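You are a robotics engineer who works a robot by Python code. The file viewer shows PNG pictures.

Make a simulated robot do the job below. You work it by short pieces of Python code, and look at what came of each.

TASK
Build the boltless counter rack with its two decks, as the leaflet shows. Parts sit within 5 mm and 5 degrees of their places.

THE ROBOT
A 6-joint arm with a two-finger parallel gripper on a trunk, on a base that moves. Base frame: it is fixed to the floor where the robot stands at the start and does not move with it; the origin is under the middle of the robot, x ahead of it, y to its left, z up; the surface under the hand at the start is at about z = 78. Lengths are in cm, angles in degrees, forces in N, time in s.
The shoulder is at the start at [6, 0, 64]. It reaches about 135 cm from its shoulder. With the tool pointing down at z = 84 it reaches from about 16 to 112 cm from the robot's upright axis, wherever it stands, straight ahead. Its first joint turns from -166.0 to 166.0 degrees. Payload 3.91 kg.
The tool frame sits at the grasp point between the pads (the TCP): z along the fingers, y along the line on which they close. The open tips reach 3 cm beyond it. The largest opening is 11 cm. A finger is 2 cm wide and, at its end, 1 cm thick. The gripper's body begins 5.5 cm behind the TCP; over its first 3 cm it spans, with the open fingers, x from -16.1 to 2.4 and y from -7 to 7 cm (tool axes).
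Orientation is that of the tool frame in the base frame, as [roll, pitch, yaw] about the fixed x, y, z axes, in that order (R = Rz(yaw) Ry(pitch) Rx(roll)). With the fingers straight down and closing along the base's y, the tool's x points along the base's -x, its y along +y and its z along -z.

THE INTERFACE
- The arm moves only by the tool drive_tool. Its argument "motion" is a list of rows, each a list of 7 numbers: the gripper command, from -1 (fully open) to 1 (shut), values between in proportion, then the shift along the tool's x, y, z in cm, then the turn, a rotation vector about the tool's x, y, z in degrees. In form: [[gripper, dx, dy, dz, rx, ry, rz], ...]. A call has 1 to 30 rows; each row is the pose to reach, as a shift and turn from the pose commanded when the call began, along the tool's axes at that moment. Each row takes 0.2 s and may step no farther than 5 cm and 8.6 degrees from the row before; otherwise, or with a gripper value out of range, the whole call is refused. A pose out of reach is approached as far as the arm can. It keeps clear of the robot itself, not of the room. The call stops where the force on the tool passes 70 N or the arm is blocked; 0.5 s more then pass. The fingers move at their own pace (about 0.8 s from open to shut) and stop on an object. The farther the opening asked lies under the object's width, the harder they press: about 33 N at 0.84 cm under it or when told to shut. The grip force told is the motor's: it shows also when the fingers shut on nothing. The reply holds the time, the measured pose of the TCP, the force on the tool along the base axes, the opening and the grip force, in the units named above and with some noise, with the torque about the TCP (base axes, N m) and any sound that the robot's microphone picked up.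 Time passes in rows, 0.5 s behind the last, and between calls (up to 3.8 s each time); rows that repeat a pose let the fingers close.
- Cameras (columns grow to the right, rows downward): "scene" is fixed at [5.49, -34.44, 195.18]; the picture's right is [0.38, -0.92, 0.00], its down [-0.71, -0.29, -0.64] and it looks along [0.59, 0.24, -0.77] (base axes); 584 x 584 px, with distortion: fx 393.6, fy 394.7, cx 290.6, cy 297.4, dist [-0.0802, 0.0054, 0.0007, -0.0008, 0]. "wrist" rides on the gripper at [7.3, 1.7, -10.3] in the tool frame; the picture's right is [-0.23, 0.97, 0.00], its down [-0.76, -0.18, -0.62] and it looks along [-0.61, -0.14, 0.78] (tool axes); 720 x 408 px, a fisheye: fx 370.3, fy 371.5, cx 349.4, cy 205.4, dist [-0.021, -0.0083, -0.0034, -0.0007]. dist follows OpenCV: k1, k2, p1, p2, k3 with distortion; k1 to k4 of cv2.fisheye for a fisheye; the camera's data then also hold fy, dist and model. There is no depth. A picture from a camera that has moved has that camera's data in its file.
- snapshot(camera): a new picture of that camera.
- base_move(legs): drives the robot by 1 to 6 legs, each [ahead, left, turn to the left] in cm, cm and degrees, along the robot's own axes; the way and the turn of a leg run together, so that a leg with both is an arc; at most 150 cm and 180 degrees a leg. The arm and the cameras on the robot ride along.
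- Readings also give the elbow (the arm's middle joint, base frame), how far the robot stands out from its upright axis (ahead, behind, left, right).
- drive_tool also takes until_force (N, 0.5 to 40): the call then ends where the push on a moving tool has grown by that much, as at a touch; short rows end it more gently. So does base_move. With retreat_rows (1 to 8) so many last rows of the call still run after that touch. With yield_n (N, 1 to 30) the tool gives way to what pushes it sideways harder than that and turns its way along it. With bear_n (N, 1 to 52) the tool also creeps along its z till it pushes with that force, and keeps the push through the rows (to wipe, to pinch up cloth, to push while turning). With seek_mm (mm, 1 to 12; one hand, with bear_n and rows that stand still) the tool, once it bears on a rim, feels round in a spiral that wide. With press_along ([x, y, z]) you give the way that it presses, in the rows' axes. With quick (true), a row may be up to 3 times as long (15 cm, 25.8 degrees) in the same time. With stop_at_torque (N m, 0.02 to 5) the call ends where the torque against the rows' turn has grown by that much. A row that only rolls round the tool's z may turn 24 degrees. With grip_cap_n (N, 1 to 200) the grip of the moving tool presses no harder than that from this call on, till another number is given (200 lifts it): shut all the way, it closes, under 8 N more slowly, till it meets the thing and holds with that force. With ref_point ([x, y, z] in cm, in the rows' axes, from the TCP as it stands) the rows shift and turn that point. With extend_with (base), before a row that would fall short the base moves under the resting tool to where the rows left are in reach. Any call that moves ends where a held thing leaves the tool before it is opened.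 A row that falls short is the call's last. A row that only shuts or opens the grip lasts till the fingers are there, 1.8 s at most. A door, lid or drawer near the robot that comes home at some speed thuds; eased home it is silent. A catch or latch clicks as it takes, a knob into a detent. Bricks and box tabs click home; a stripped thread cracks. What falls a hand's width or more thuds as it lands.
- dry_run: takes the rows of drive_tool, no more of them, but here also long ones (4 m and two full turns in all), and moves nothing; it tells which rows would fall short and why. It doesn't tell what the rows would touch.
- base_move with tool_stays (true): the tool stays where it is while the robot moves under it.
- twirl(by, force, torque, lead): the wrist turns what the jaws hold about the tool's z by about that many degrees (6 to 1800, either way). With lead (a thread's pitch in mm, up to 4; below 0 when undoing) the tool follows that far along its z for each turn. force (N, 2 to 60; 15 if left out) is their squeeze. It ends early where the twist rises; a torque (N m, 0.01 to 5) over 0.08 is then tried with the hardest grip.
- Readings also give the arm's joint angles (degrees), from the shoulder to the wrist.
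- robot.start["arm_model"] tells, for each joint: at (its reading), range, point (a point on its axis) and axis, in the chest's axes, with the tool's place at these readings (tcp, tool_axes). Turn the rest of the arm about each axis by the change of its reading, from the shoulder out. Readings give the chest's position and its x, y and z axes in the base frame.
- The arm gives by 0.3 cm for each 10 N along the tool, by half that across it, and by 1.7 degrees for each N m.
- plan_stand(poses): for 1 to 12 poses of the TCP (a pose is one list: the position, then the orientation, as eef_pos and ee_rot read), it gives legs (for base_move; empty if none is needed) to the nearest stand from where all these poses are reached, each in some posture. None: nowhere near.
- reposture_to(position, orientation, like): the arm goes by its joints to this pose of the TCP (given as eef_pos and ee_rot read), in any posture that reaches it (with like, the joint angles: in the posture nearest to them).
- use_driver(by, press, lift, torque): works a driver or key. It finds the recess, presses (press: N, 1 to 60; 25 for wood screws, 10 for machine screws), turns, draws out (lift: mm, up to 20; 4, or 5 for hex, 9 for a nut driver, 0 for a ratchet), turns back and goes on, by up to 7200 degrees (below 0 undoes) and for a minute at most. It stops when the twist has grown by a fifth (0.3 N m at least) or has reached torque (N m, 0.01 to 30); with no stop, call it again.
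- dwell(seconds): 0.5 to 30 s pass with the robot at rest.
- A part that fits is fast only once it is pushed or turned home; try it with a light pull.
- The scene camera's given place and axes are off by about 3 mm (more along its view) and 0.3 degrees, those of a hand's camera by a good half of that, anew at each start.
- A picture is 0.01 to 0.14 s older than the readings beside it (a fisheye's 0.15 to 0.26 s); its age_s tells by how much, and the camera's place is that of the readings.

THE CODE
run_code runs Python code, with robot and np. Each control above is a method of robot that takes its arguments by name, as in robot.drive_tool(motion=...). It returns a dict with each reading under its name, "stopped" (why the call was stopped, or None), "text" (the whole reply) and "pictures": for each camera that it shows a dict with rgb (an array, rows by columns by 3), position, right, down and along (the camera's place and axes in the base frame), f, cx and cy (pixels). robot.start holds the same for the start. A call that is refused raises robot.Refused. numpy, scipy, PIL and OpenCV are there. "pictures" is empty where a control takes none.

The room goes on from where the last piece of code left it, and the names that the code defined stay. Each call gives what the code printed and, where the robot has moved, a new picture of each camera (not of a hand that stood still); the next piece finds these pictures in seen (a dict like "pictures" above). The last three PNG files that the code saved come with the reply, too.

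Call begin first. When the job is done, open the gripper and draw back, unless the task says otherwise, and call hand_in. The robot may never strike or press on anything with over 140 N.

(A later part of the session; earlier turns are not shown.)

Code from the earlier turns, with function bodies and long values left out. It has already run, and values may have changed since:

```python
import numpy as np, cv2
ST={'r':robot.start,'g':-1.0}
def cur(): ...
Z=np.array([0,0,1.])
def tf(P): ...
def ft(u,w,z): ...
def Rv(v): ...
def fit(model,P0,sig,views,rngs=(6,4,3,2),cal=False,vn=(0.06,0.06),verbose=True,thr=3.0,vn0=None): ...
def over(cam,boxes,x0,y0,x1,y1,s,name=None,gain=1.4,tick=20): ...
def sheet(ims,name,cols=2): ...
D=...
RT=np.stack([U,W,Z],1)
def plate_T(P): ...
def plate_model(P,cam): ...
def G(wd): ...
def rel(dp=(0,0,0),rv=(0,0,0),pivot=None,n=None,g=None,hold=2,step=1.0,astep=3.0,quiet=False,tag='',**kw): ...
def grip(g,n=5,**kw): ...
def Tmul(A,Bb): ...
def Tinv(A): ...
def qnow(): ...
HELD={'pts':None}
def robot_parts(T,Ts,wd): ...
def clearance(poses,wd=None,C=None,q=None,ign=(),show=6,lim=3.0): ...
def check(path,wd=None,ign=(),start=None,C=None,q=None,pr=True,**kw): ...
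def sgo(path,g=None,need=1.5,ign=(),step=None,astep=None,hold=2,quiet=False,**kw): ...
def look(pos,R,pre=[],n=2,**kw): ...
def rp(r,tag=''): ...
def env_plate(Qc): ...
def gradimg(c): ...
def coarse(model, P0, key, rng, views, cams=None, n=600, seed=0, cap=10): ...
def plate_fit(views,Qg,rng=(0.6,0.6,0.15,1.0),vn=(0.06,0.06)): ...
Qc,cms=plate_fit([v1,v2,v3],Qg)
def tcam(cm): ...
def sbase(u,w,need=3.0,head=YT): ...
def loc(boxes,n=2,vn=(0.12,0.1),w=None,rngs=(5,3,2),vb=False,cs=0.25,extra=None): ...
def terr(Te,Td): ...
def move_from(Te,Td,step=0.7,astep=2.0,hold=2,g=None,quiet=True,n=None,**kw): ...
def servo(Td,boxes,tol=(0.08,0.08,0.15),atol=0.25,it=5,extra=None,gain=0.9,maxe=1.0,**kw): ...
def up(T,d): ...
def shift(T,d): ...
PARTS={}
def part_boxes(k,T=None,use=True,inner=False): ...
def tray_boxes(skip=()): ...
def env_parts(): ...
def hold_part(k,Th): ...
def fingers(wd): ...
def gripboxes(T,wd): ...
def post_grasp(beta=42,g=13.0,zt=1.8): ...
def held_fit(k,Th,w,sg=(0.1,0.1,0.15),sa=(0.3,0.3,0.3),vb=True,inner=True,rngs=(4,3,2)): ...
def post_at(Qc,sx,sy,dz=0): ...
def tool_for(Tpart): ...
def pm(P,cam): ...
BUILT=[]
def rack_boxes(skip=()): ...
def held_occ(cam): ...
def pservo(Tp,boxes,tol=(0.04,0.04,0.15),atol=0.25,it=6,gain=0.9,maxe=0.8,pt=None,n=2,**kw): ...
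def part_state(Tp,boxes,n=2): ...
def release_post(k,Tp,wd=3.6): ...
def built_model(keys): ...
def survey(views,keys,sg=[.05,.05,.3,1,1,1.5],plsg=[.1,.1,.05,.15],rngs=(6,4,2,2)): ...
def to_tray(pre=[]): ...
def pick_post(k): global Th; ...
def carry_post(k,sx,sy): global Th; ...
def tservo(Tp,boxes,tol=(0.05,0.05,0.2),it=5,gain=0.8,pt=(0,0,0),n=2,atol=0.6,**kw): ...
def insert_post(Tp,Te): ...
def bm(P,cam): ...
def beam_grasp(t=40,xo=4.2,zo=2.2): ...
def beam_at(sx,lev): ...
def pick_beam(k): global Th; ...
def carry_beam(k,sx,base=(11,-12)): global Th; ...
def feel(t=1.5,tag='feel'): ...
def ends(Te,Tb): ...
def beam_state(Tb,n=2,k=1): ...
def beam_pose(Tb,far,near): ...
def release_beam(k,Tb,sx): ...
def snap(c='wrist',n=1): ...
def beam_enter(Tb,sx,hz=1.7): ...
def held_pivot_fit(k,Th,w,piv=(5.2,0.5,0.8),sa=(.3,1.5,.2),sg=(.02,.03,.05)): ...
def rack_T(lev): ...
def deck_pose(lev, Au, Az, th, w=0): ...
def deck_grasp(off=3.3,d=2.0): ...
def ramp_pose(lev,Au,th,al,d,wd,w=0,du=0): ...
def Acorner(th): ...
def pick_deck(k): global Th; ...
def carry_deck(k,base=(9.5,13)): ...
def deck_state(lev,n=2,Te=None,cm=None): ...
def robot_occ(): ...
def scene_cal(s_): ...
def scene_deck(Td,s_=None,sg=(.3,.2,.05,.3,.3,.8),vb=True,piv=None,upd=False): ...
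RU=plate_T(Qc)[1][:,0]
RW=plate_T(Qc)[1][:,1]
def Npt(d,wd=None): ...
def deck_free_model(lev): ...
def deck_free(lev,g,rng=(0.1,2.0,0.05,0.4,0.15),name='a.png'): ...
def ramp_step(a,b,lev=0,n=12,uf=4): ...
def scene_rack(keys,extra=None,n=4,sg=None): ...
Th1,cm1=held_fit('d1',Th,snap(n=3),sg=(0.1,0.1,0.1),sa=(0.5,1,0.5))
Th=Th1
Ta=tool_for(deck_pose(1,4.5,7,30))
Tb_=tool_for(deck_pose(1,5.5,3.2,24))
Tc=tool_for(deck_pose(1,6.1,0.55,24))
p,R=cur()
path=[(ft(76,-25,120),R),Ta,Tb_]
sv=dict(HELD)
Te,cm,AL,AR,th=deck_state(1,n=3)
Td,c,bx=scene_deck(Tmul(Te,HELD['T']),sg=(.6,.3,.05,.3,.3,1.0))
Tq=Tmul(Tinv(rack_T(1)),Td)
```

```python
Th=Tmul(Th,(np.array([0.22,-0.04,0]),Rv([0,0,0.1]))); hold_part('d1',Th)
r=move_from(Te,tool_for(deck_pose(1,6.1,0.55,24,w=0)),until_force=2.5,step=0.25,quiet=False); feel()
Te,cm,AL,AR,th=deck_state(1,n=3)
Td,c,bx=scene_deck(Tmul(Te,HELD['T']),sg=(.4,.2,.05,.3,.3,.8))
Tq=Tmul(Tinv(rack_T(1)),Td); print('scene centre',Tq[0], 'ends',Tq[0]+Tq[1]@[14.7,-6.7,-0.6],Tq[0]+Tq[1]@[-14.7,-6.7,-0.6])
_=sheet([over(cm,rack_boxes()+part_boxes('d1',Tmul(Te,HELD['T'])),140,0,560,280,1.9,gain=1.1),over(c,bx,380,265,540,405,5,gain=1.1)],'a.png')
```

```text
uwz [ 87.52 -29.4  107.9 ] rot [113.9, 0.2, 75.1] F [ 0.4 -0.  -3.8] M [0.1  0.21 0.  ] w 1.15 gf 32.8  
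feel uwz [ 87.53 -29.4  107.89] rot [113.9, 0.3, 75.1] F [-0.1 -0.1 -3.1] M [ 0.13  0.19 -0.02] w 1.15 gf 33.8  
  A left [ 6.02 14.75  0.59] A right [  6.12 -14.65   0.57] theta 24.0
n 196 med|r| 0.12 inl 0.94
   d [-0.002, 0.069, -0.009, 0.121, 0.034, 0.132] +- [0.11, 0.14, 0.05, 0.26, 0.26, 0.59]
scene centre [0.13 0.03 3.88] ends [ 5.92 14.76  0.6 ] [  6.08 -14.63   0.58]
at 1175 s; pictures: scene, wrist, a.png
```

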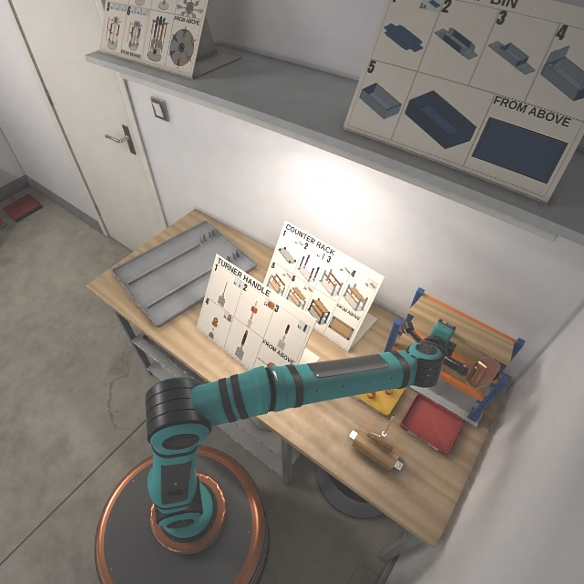

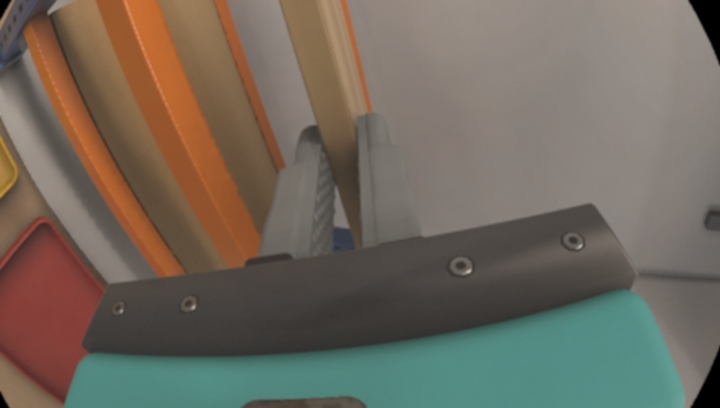

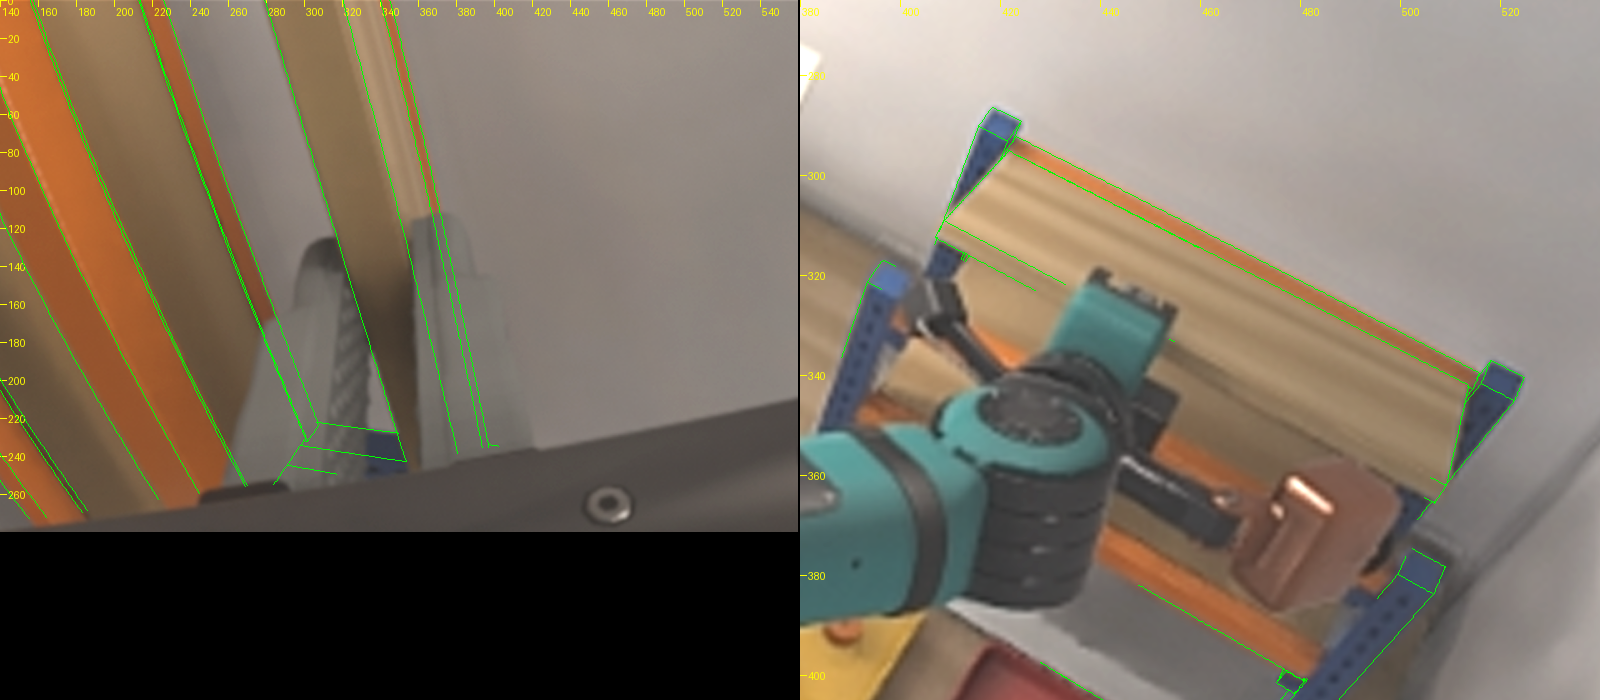

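```python
r=rel(RU*0.22,n=4,until_force=2)
r=rel([0,0,-1.0],n=16,until_force=1.8); feel()
Te,cm,AL,AR,th=deck_state(1,n=3)
r=rel(RU*0.45,n=10,until_force=2.5); feel()
Te,cm,AL,AR,th=deck_state(1,n=3)
x,T,d=deck_free(1,[0,24,0,0,0.2]); print(x)
```

```text
uwz [ 87.78 -29.41 107.87] rot [113.9, 0.3, 75.1] F [-0.3 -0.  -3.7] M [ 0.11  0.22 -0.02] w 1.15 gf 32.8  
 uwz [ 87.75 -29.45 107.31] rot [113.6, 0.3, 75.0] F [-0.8  0.3 -0.2] M [0.28 0.06 0.05] w 1.15 gf 32.4 stopped in row 11: FORCE 
feel uwz [ 87.82 -29.39 107.3 ] rot [113.6, 0.3, 75.0] F [-0.3  0.6 -1.4] M [0.29 0.04 0.04] w 1.15 gf 32.8  
  A left [ 6.19 14.69  0.12] A right [  6.3  -14.71   0.1 ] theta 23.7
 uwz [ 88.14 -29.38 107.38] rot [113.6, 0.3, 74.9] F [-1.   0.2 -1.8] M [-0.13  0.04 -0.08] w 1.15 gf 33.1  
feel uwz [ 88.15 -29.38 107.38] rot [113.6, 0.3, 74.9] F [-0.6  0.  -1.5] M [ 0.04  0.07 -0.11] w 1.15 gf 33.0  
  A left [ 6.78 14.44 -0.11] A right [  6.76 -14.96  -0.08] theta 23.7
n 352 med|r| 0.26 inl 0.92
   d [-0.092, 23.982, 0.032, 0.198, 0.342] +- [0.11, 0.29, 0.09, 0.32, 0.05]
  A 6.8 N [-5.45  3.7   5.45]  N in tool: y -0.52 (pad at -0.57 ) d 1.74 tip [-3.87  3.57  4.7 ]
[-0.09 23.98  0.03  0.2   0.34]
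at 1187 s; pictures: scene, wrist, a.png
```

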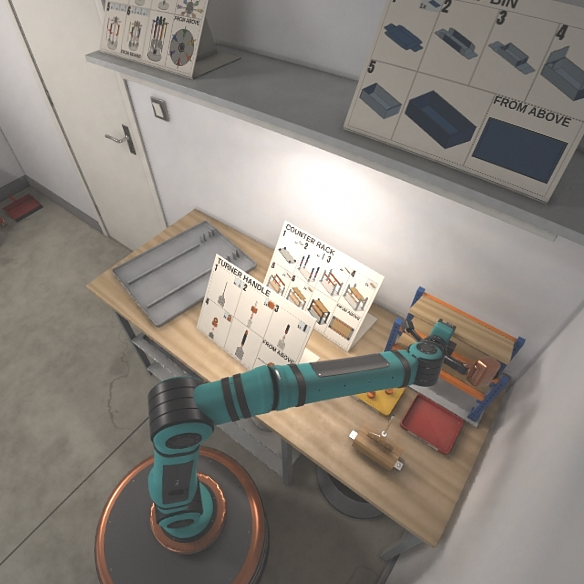

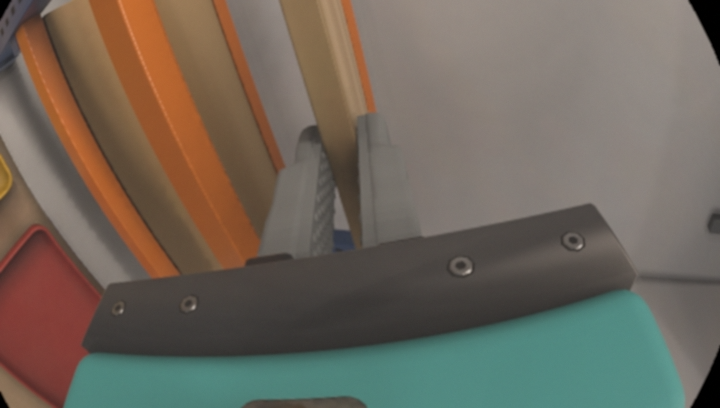

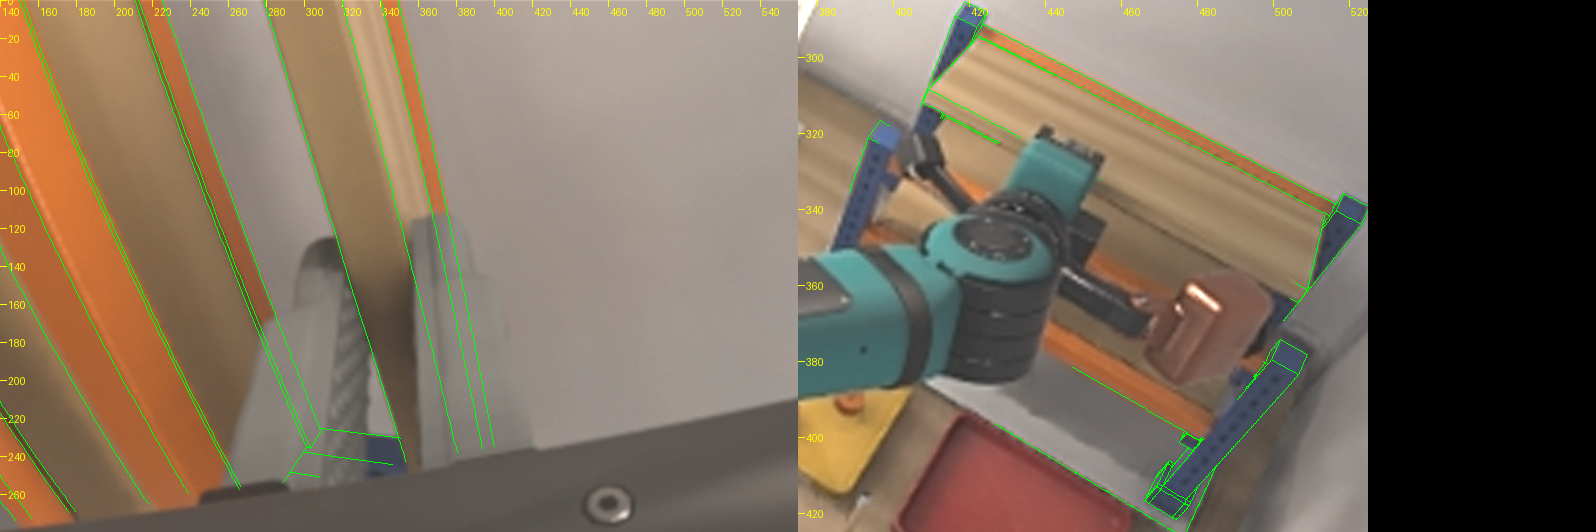

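```python
rows=[[G(1.2+0.38*i),0,0.19*i,0,0,0,0] for i in range(1,11)]; rows+=[rows[-1]]*2
ST['g']=G(5); r=robot.drive_tool(motion=rows); ST['r']=r; rp(r); HELD['pts']=None; feel()
x,T,d=deck_free(1,[0,24,0,0,0.3]); print(x)
```

```text
uwz [ 88.95 -29.39 109.17] rot [113.7, 0.2, 74.8] F [-0.8 -0.1 -1.3] M [ 0.02 -0.   -0.03] w 5.02 gf 0.9  
feel uwz [ 88.96 -29.39 109.18] rot [113.6, 0.2, 74.8] F [-0.8  0.2 -1.2] M [ 0.03  0.04 -0.01] w 5.02 gf 0.6  
n 389 med|r| 0.27 inl 0.94
   d [-0.179, 23.448, -0.024, 0.148, 0.459] +- [0.13, 0.42, 0.09, 0.3, 0.05]
  A 7.01 N [-5.28  3.7   5.33]  N in tool: y -2.52 (pad at -2.51 ) d 1.53 tip [-3.88  3.56  4.73]
[-0.18 23.45 -0.02  0.15  0.46]
at 1191 s; pictures: scene, wrist, a.png
```

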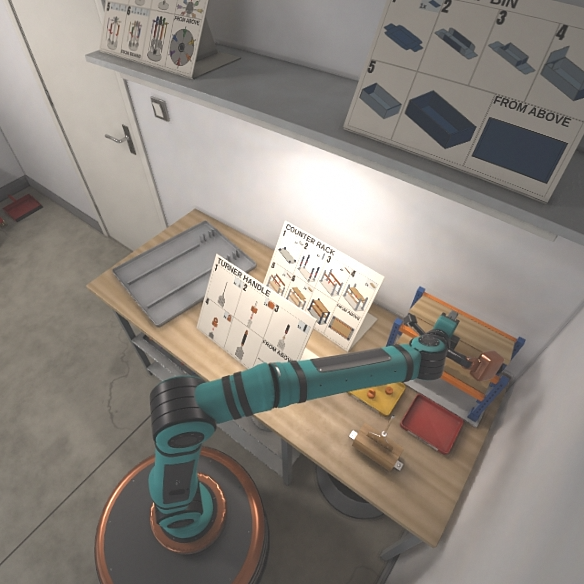

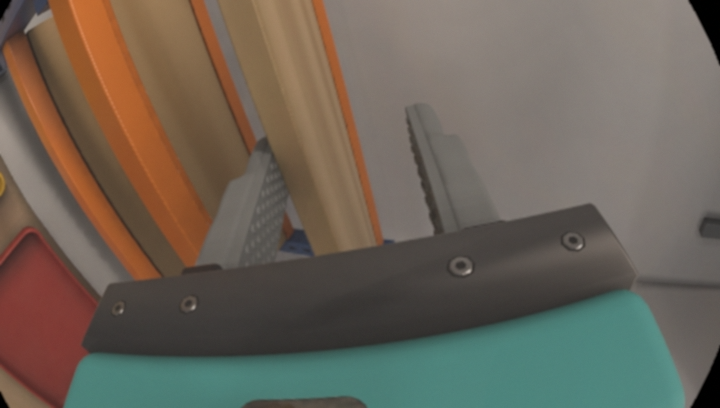

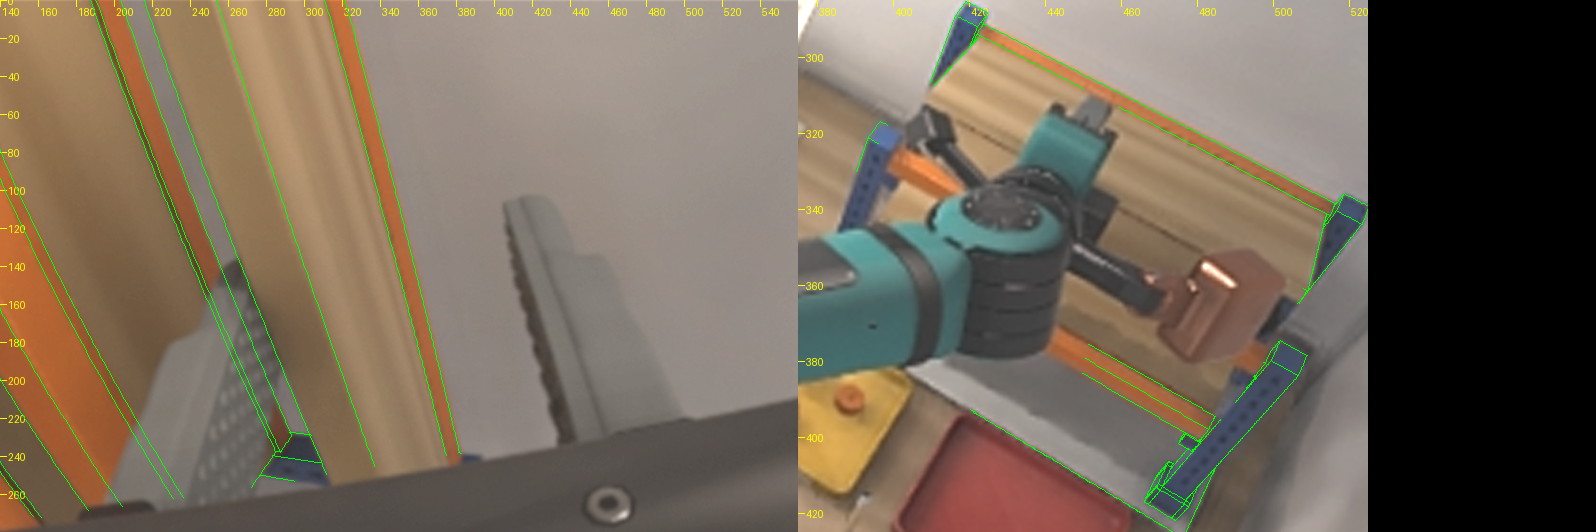

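```python
r=rel(rv=RW*21,pivot=Npt(1.7),n=14,until_force=4); feel()
x,T,d=deck_free(1,[-0.1,23.5,0,0,0.45]); print(x)
```

```text
uwz [ 89.93 -29.53 108.98] rot [134.6, 0.6, 74.9] F [-1.3  0.5 -0.8] M [ 0.05 -0.01 -0.03] w 5.02 gf 0.1  
feel uwz [ 89.92 -29.54 108.99] rot [134.5, 0.5, 74.8] F [-0.8 -0.2 -0.8] M [ 0.03  0.07 -0.02] w 5.02 gf 0.9  
n 387 med|r| 0.23 inl 0.9
   d [-0.105, 23.267, 0.007, -0.015, 0.436] +- [0.1, 0.55, 0.15, 0.25, 0.06]
  A 6.92 N [-5.39  3.7   5.29]  N in tool: y -2.45 (pad at -2.51 ) d 1.53 tip [-4.34  3.52  4.18]
[-0.11 23.27  0.01 -0.02  0.44]
at 1197 s; pictures: scene, wrist, a.png
```

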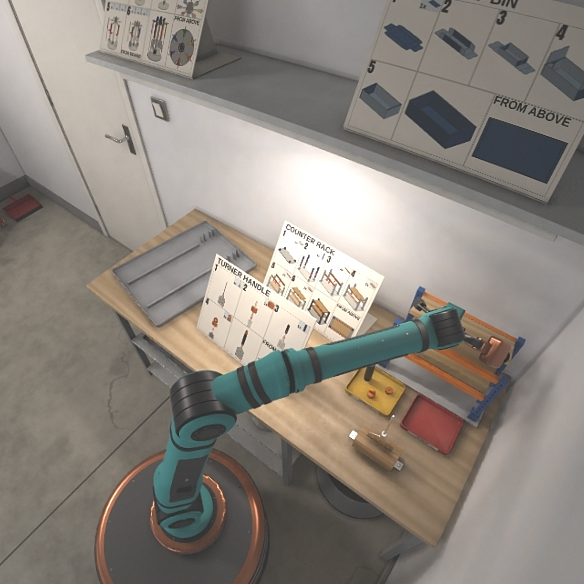

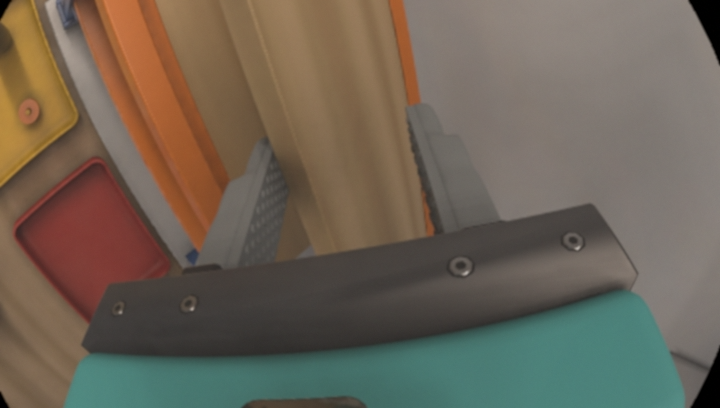

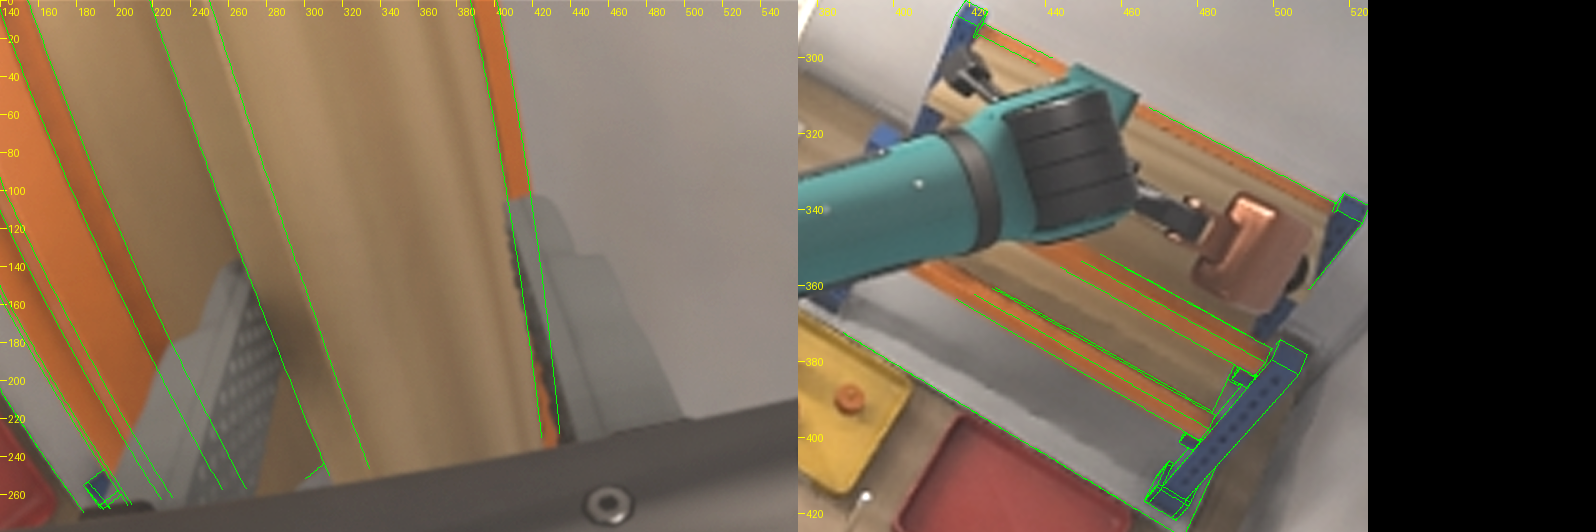

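```python
r=rel(dp=RU*0.1,rv=RW*15,pivot=Npt(1.6),n=12,until_force=4); feel()
x,T,d=deck_free(1,[-0.1,23,0,0,0.45],name='b.png'); print(x)
assert d>1.1 and not r['stopped']
a0=(7.0,23,60,1.5,5); a1=(7.05,17.5,60,1.3,5)
r=ramp_step(a0,a1,lev=1); feel()
x,T,d=deck_free(1,[-0.1,17.5,0,0,0.45]); print(x)
```

```text
uwz [ 90.75 -29.42 108.76] rot [149.8, 0.6, 74.9] F [-2.4 -0.1 -0.8] M [ 0.01  0.08 -0.05] w 5.08 gf 0.7  
feel uwz [ 90.74 -29.46 108.79] rot [149.8, 0.6, 75.0] F [-2.   0.1 -0.6] M [0.01 0.   0.  ] w 5.08 gf 1.1  
n 365 med|r| 0.22 inl 0.88
   d [-0.183, 22.042, 0.001, 0.153, 0.592] +- [0.1, 0.66, 0.15, 0.27, 0.07]
  A 7.17 N [-5.25  3.7   5.03]  N in tool: y -2.62 (pad at -2.54 ) d 1.22 tip [-4.56  3.56  4.02]
[-0.18 22.04  0.    0.15  0.59]
 uwz [ 90.3  -29.45 107.69] rot [149.8, 0.6, 75.0] F [-2.3  0.5 -1.1] M [-0.03  0.05 -0.03] w 5.08 gf 1.0  
feel uwz [ 90.31 -29.45 107.69] rot [149.8, 0.5, 74.9] F [-2.3 -0.3 -0.8] M [-0.02  0.01 -0.01] w 5.08 gf 1.3  
n 354 med|r| 0.23 inl 0.9
   d [-0.196, 16.285, 0.006, 0.009, 0.572] +- [0.09, 0.67, 0.15, 0.26, 0.07]
  A 7.28 N [-5.58  3.7   3.76]  N in tool: y -2.62 (pad at -2.54 ) d 1.03 tip [-4.99  3.58  2.91]
[-0.2  16.29  0.01  0.01  0.57]
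at 1208 s; pictures: scene, wrist, b.png, a.png
```

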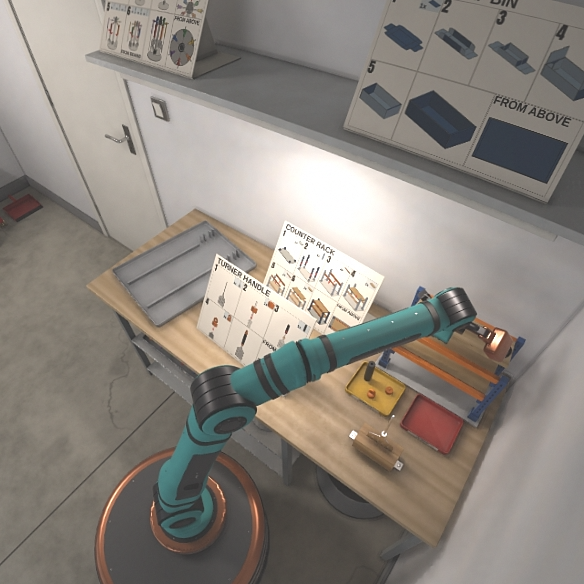

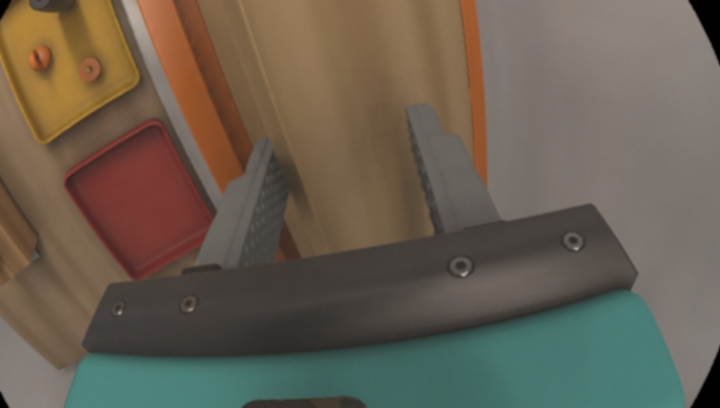

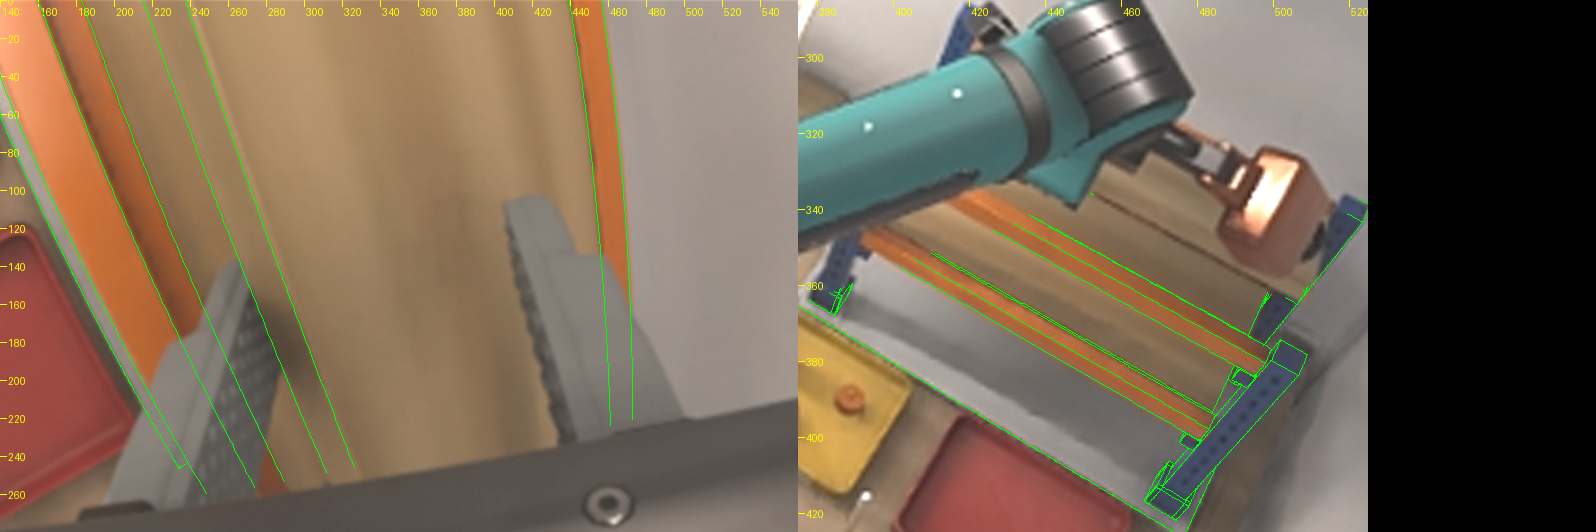

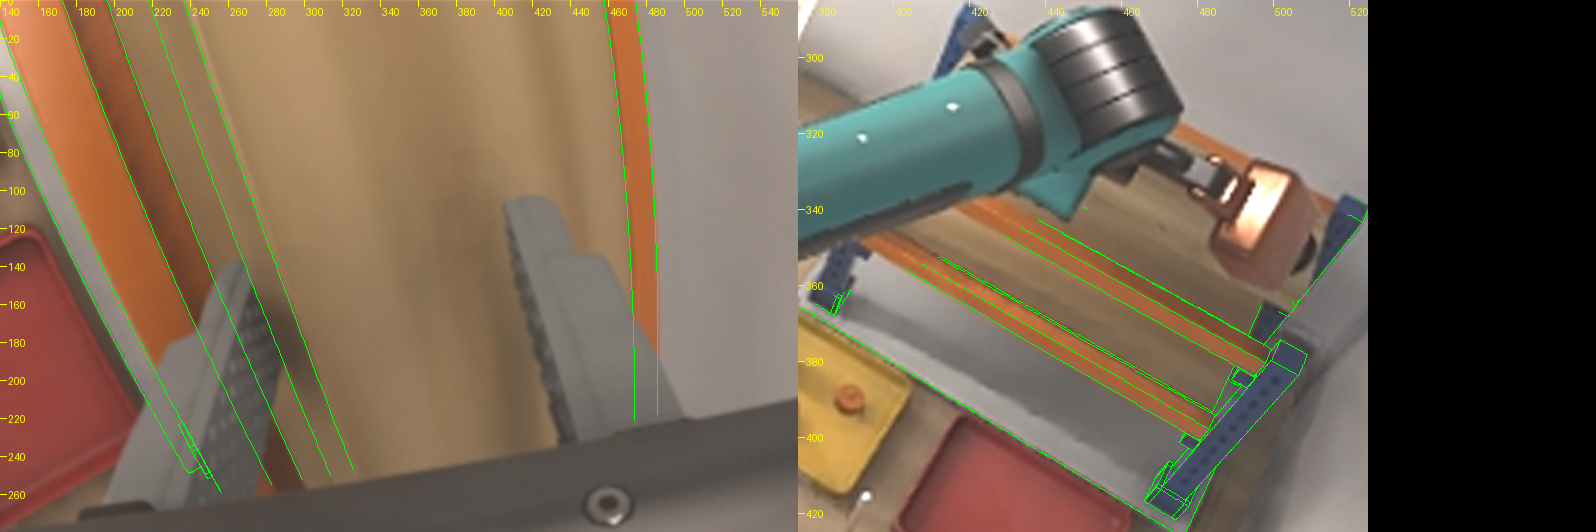

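```python
r=rel(rv=-RW*15,pivot=Npt(1.1),n=12,until_force=4); feel()
x,T,d=deck_free(1,[-0.1,16.5,0,0,0.45],name='b.png'); print(x)
assert d>0.8 and not r['stopped']
a0=(7.15,16.5,45,1.1,5); a1=(6.95,13,45,1.0,5)
r=ramp_step(a0,a1,lev=1); feel()
x,T,d=deck_free(1,[-0.1,13,0,0,0.3]); print(x)
```

```text
uwz [ 89.38 -29.56 107.99] rot [134.7, 0.6, 75.1] F [-1.   0.3 -0.9] M [ 0.03  0.05 -0.03] w 5.02 gf 0.9  
feel uwz [ 89.37 -29.55 108.03] rot [134.7, 0.6, 75.0] F [-1.5  0.2 -1. ] M [-0.05  0.06  0.01] w 5.05 gf 0.6  
n 405 med|r| 0.25 inl 0.9
   d [-0.123, 16.798, -0.035, 0.245, 0.501] +- [0.11, 0.63, 0.13, 0.28, 0.06]
  A 7.13 N [-5.7   3.7   3.87]  N in tool: y -2.54 (pad at -2.52 ) d 1.19 tip [-4.84  3.48  3.05]
[-0.12 16.8  -0.04  0.24  0.5 ]
 uwz [ 88.91 -29.4  107.02] rot [134.7, 0.6, 75.0] F [-0.8 -0.1 -1.3] M [ 0.05  0.04 -0.02] w 5.04 gf 0.9  
feel uwz [ 88.88 -29.41 107.03] rot [134.7, 0.7, 75.0] F [-1.4  0.  -1.2] M [ 0.05  0.01 -0.06] w 5.05 gf 0.9  
n 402 med|r| 0.23 inl 0.9
   d [-0.208, 11.769, -0.052, 0.268, 0.48] +- [0.11, 0.63, 0.12, 0.25, 0.06]
  A 7.29 N [-5.82  3.7   2.73]  N in tool: y -2.54 (pad at -2.52 ) d 0.73 tip [-5.3   3.54  2.23]
[-0.21 11.77 -0.05  0.27  0.48]
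at 1220 s; pictures: scene, wrist, b.png, a.png
```

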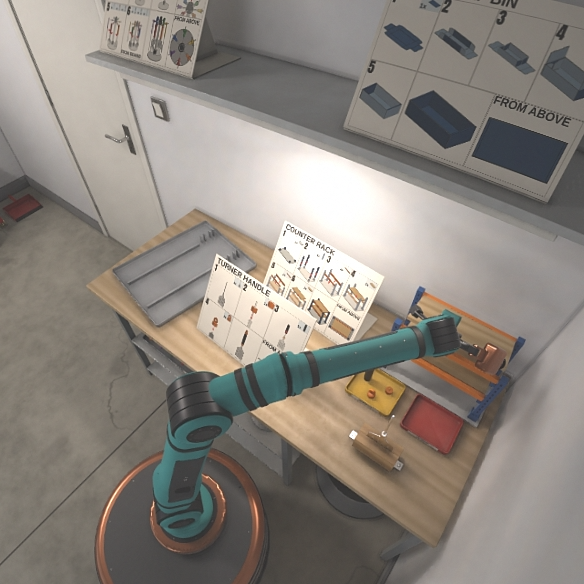

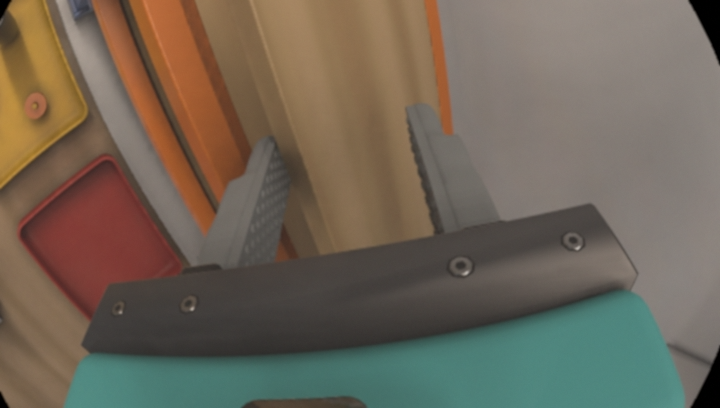

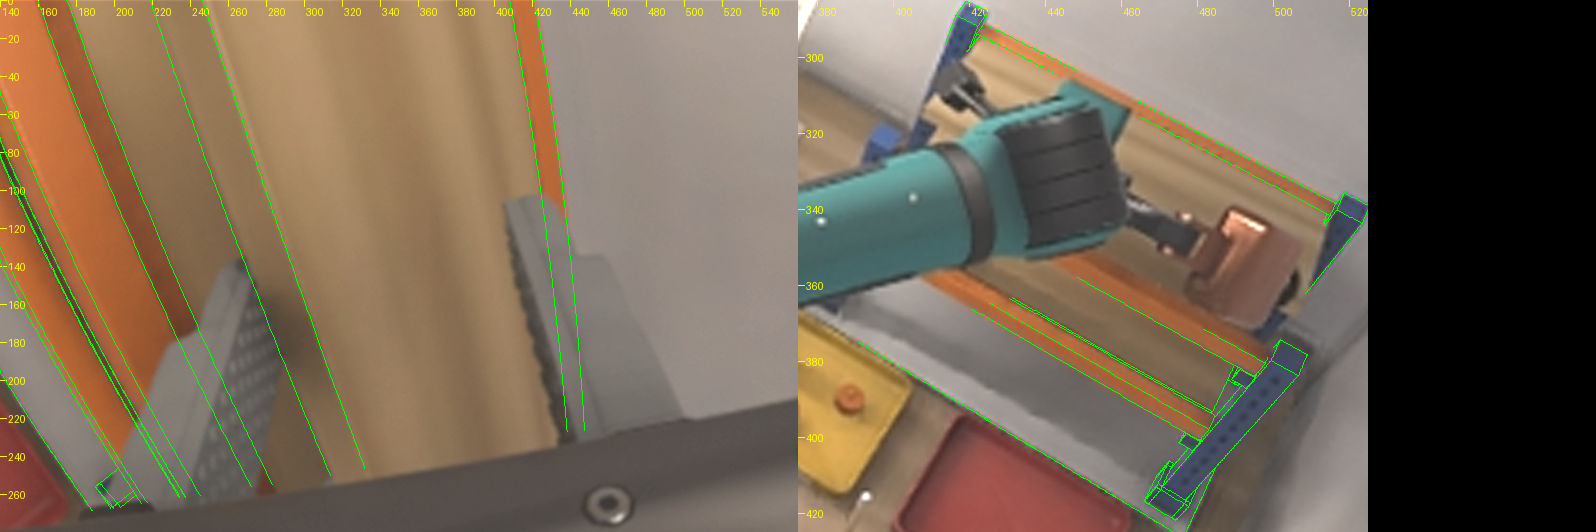

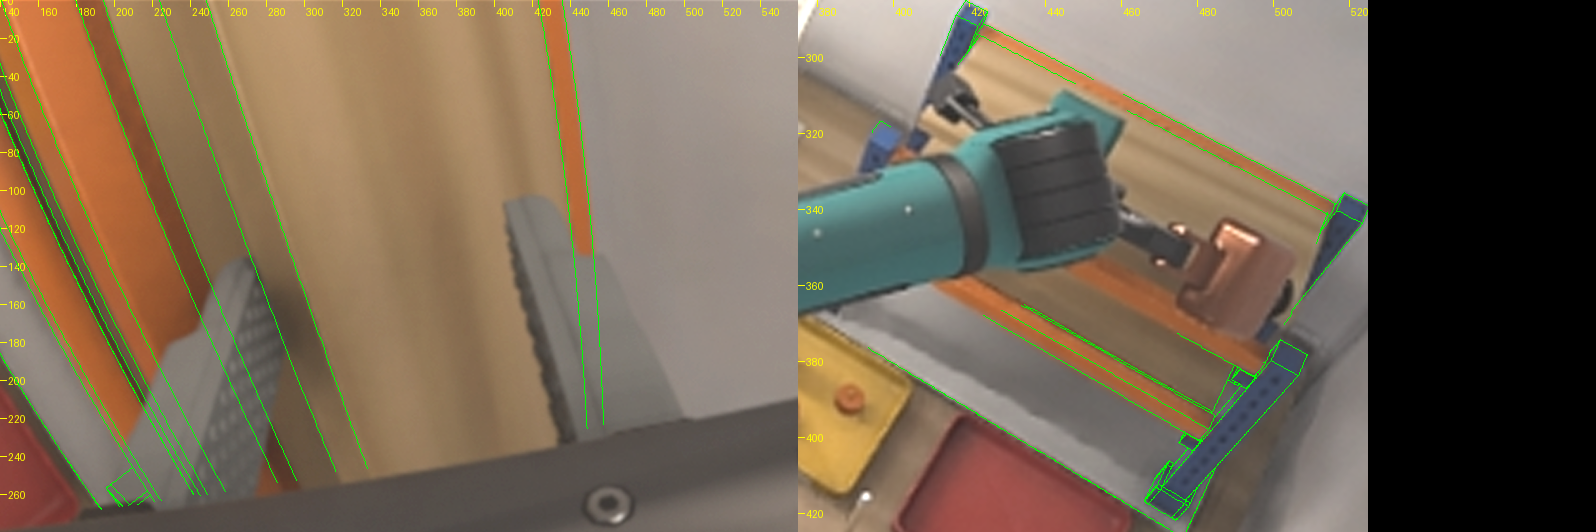

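```python
r=rel(-RU*1.8+Z*0.1,n=5,hold=3,until_force=6); print([l for l in r['text'].split('\n') if 'sound' in l.lower() or 'thud' in l.lower()]); feel()
x,T,d=deck_free(1,[0.1,0.5,0,0,0.1],rng=(0.15,1.5,0.05,0.4,0.15)); print(x)
```

```text
uwz [ 87.2  -29.35 107.17] rot [134.7, 0.7, 75.1] F [-0.1  0.3  0.2] M [-0.   -0.02  0.  ] w 5.0 gf 0.0  
[]
feel uwz [ 87.21 -29.34 107.17] rot [134.7, 0.7, 75.1] F [-0.  -0.1  0.1] M [-0.    0.01 -0.01] w 5.0 gf 0.0  
n 392 med|r| 0.25 inl 0.94
   d [-0.003, -0.223, -0.022, 0.135, 0.331] +- [0.05, 0.5, 0.11, 0.21, 0.06]
  A 7.19 N [-6.21  3.7  -0.05]  N in tool: y -3.69 (pad at -2.5 ) d -2.24 tip [-6.96  3.53  2.38]
[-0.   -0.22 -0.02  0.14  0.33]
at 1224 s; pictures: scene, wrist, a.png
```

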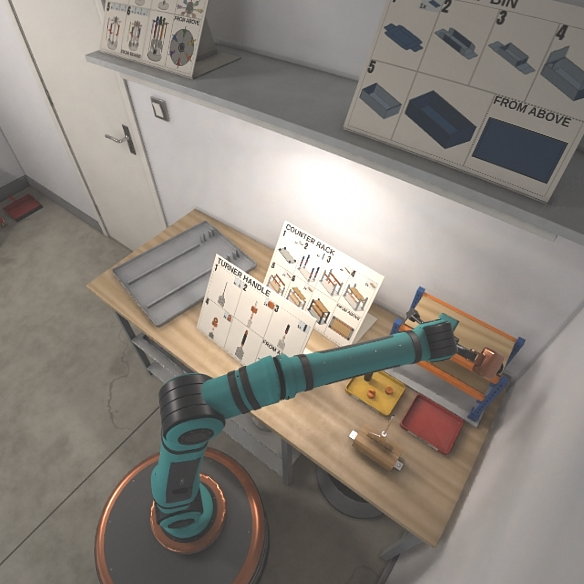

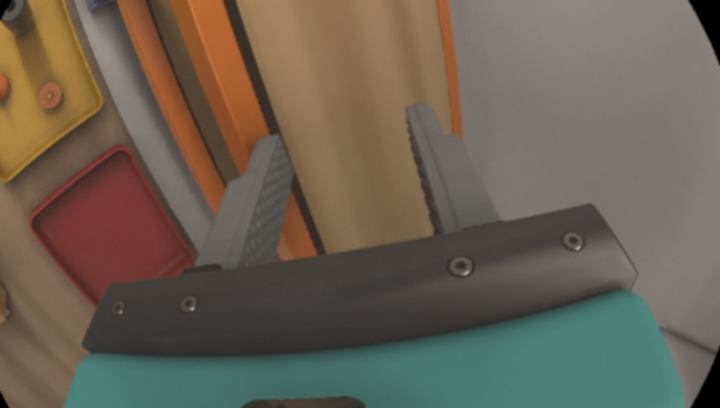

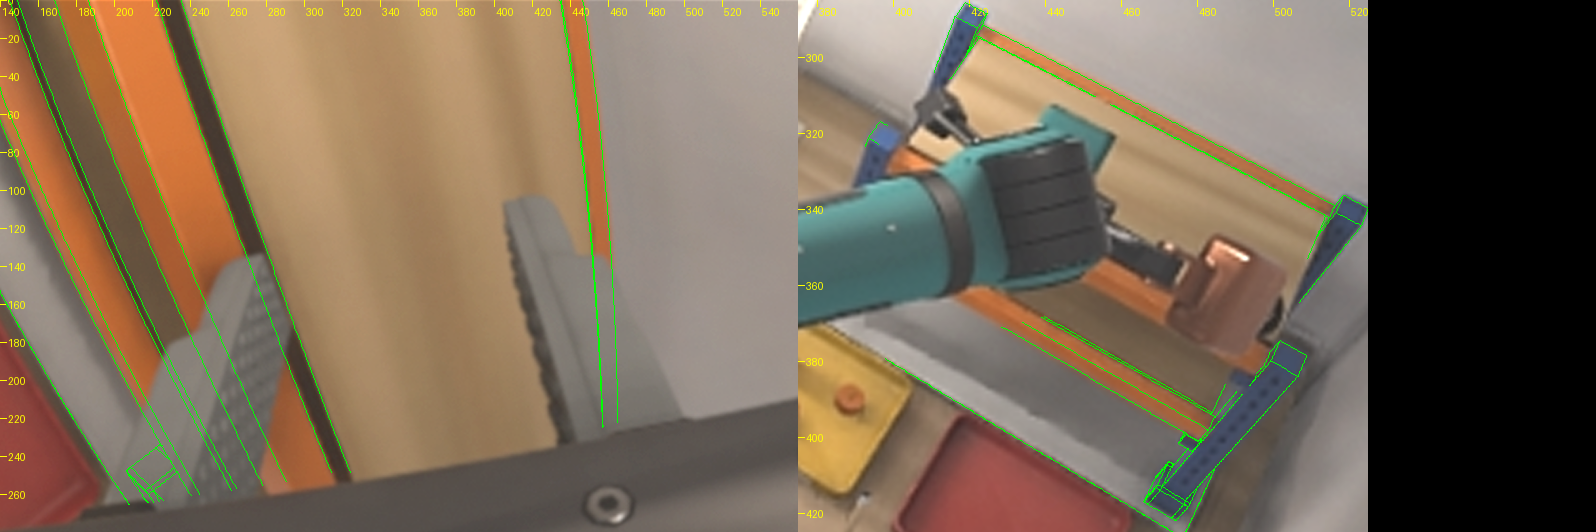

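```python
PARTS['d1']=deck_pose(1,6.7,0,0); BUILT.append('d1'); hold_part(None,None)
r=rel(Z*3-RU*2.5,step=0.6,until_force=4)
p,R=cur()
sgo([(p+Z*4-RU*6,R)],need=0.8,g=G(9)); v1=snap(n=3)
sgo([(ft(72,-20,117),R)],need=0.8); v2=snap(n=3)
s_=scene_cal(snap('scene',n=4))
def lean_model(P,cam):
    out=plate_model(P,None); lf,lr,dr=P['L']
    for k in BUILT:
        Tk=PARTS[k]; rear=(Tk[0]-plate_T(Qc)[0])@RU>3; ln=lr if rear else lf
        if k[0]=='b': Tk=shift(Tk,RU*ln*(Tk[0][2]-79)/D['k2'])
        if k[0]=='p': Tk=(Tk[0],Rv(RW*np.degrees(ln/D['k2']))@Tk[1])
        if k=='d1': v=P['d1']; Tk=(Tk[0]+RT@v[:3],Rv(RT@v[3:])@Tk[1])
        out=out+part_boxes(k,Tk,inner=True)
    return out+(OCC if cam is not None and cam['model']!='fisheye' else [])
lean_model.percam=False
def lean_fit(views,g=(0,0.3,0.45)):
    global OCC
    OCC=robot_occ(); P0=dict(Qc); P0['L']=np.array([g[0],g[1],0.]); P0['d1']=np.array([g[2],0,0,0,0,0.])
    P,cms,x=fit(lean_model,P0,{'pl':[.05,.05,.03,.1],'L':[.3,.3,.01],'d1':[.3,.3,.1,.3,.5,.5]},views,rngs=(4,3,2,1.5),vn=(0.08,0.1),thr=2); return P,cms
P,cms=lean_fit([v1,v2,s_])
_=sheet([over(cms[1],lean_model(P,None),140,0,600,280,1.9,gain=1.1),over(cms[2],lean_model(P,None),375,280,535,425,5,gain=1.1)],'a.png')
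```

```text
uwz [ 84.7  -29.39 110.22] rot [134.7, 0.7, 75.0] F [-0.2 -0.1  0.2] M [ 0.04  0.01 -0.02] w 5.0 gf 0.1  
 uwz [ 78.74 -29.4  114.29] rot [134.7, 0.6, 75.0] F [-0.6  0.3  0.3] M [-0.02 -0.   -0.03] w 9.0 gf 0.2  
 uwz [ 72.07 -19.93 117.13] rot [134.7, 0.6, 75.0] F [-0.2  0.3 -0.1] M [-0.03 -0.02  0.02] w 9.0 gf 0.0  
n 1140 med|r| 0.24 inl 0.92
   pl [94.568, -33.078, 78.984, -0.488] +- [0.02, 0.03, 0.03, 0.07]
   L [0.032, 0.403, 0.0] +- [0.03, 0.04, 0.01]
   d1 [0.378, -0.121, 0.091, -0.126, -0.094, -0.085] +- [0.06, 0.04, 0.06, 0.15, 0.18, 0.17]
at 1230 s; pictures: scene, wrist, a.png
```

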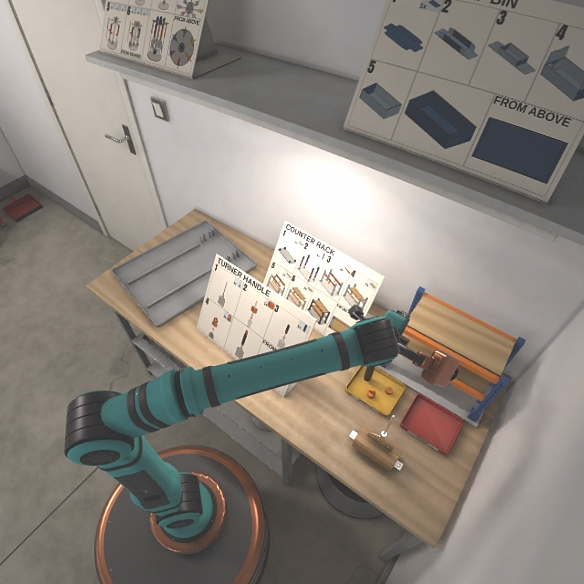

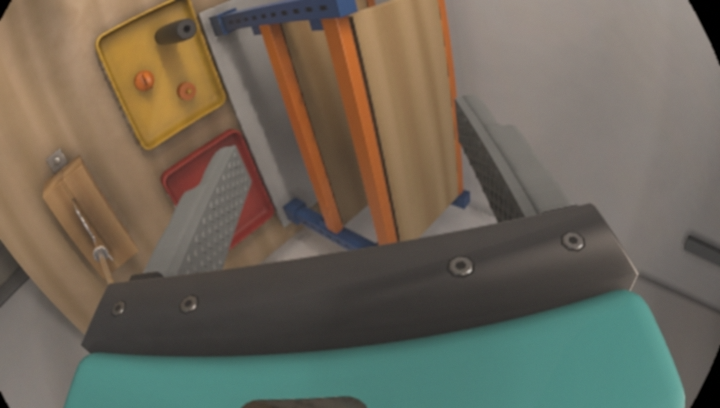

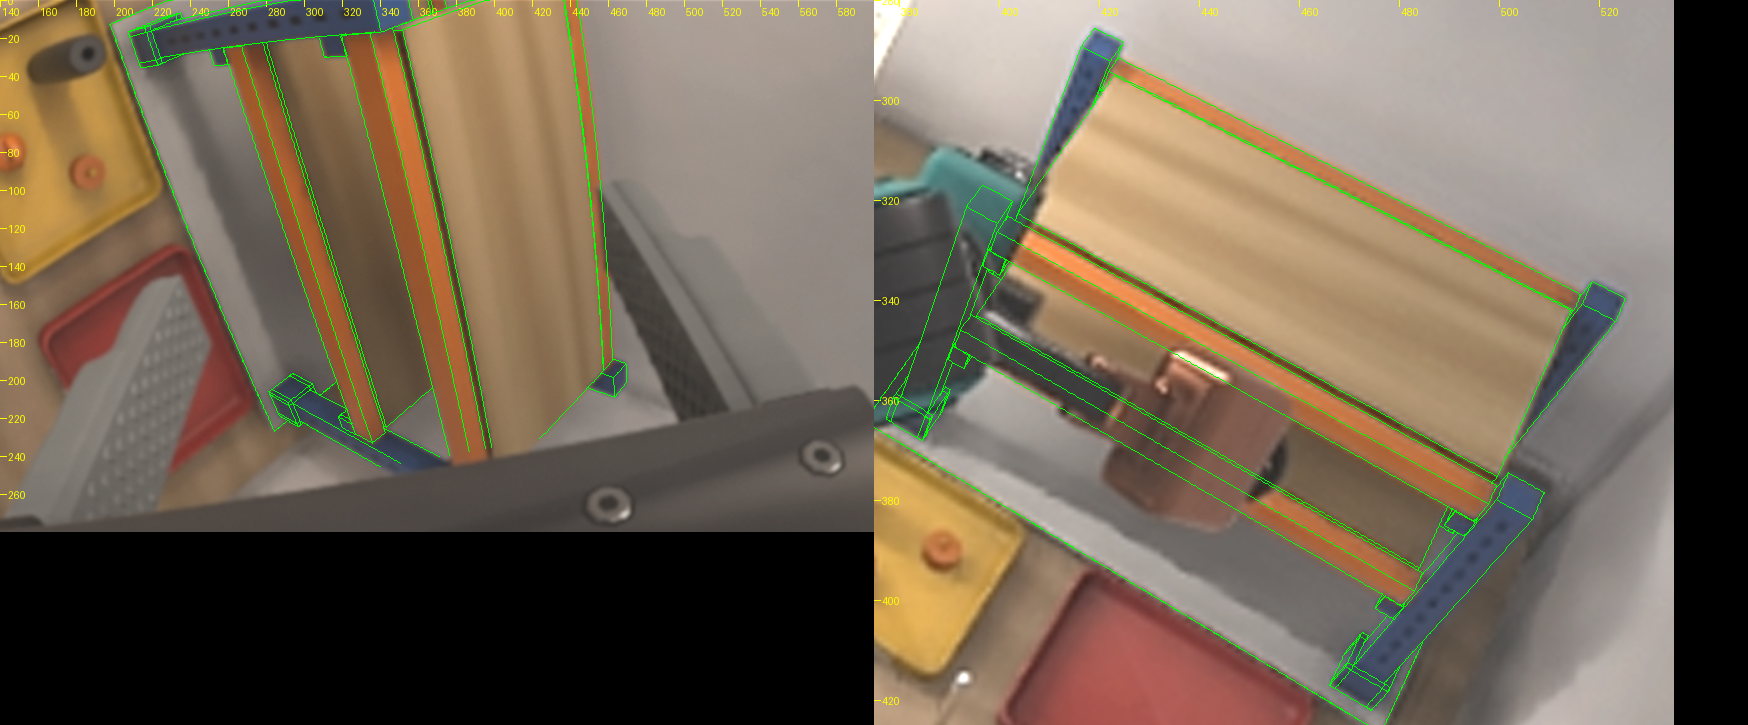

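```python
def push_pose(u,zc=-0.45,al=40,w=0):
    a=np.radians(al); z=np.array([np.cos(a),0,-np.sin(a)]); y=np.array([np.sin(a),0,np.cos(a)])
    return Tmul(rack_T(1),(np.array([u,w,zc])-z*3,np.stack([[0,1.,0],y,z],1)))
path=[push_pose(-14,4),push_pose(-11.0)]
grip(1.0,5,grip_cap_n=10)
sgo(path,need=1.0,step=1.5)
Te,cm=loc(rack_boxes(skip=['d1','b2']),n=3); print(terr(Te,path[-1]))
r=move_from(Te,push_pose(-9.5),until_force=2,quiet=False); feel()
Te,cm=loc(rack_boxes(skip=['d1','b2']),n=3); print(terr(Te,push_pose(-9.5)))
```

```text
grip uwz [ 72.05 -19.89 117.11] rot [135.0, 0.5, 75.1] F [-0.  -0.1 -0. ] M [0.02 0.04 0.02] w 0.0 gf 0.1  
  near [(2.1, 'fingers', 'part_b3_0', 11)]
 uwz [ 81.15 -33.23 102.29] rot [129.7, 0.1, 74.9] F [ 0.4 -0.6 -0.2] M [-0.06 -0.01 -0.05] w 0.0 gf 0.1  
(array([0.04, 0.35, 0.17]), array([0.07, 0.18, 0.1 ]))
 uwz [ 82.75 -32.77 102.44] rot [129.7, 0.1, 74.9] F [ 0.3 -0.1  0.3] M [-0.03 -0.02 -0.01] w 0.0 gf 0.0  
feel uwz [ 82.76 -32.76 102.44] rot [129.7, 0.1, 74.9] F [ 0.  -0.1 -0.1] M [-0.01 -0.   -0.03] w 0.0 gf 0.1  
(array([-0.06, -0.15,  0.01]), array([0.06, 0.17, 0.12]))
at 1243 s; pictures: scene, wrist
```

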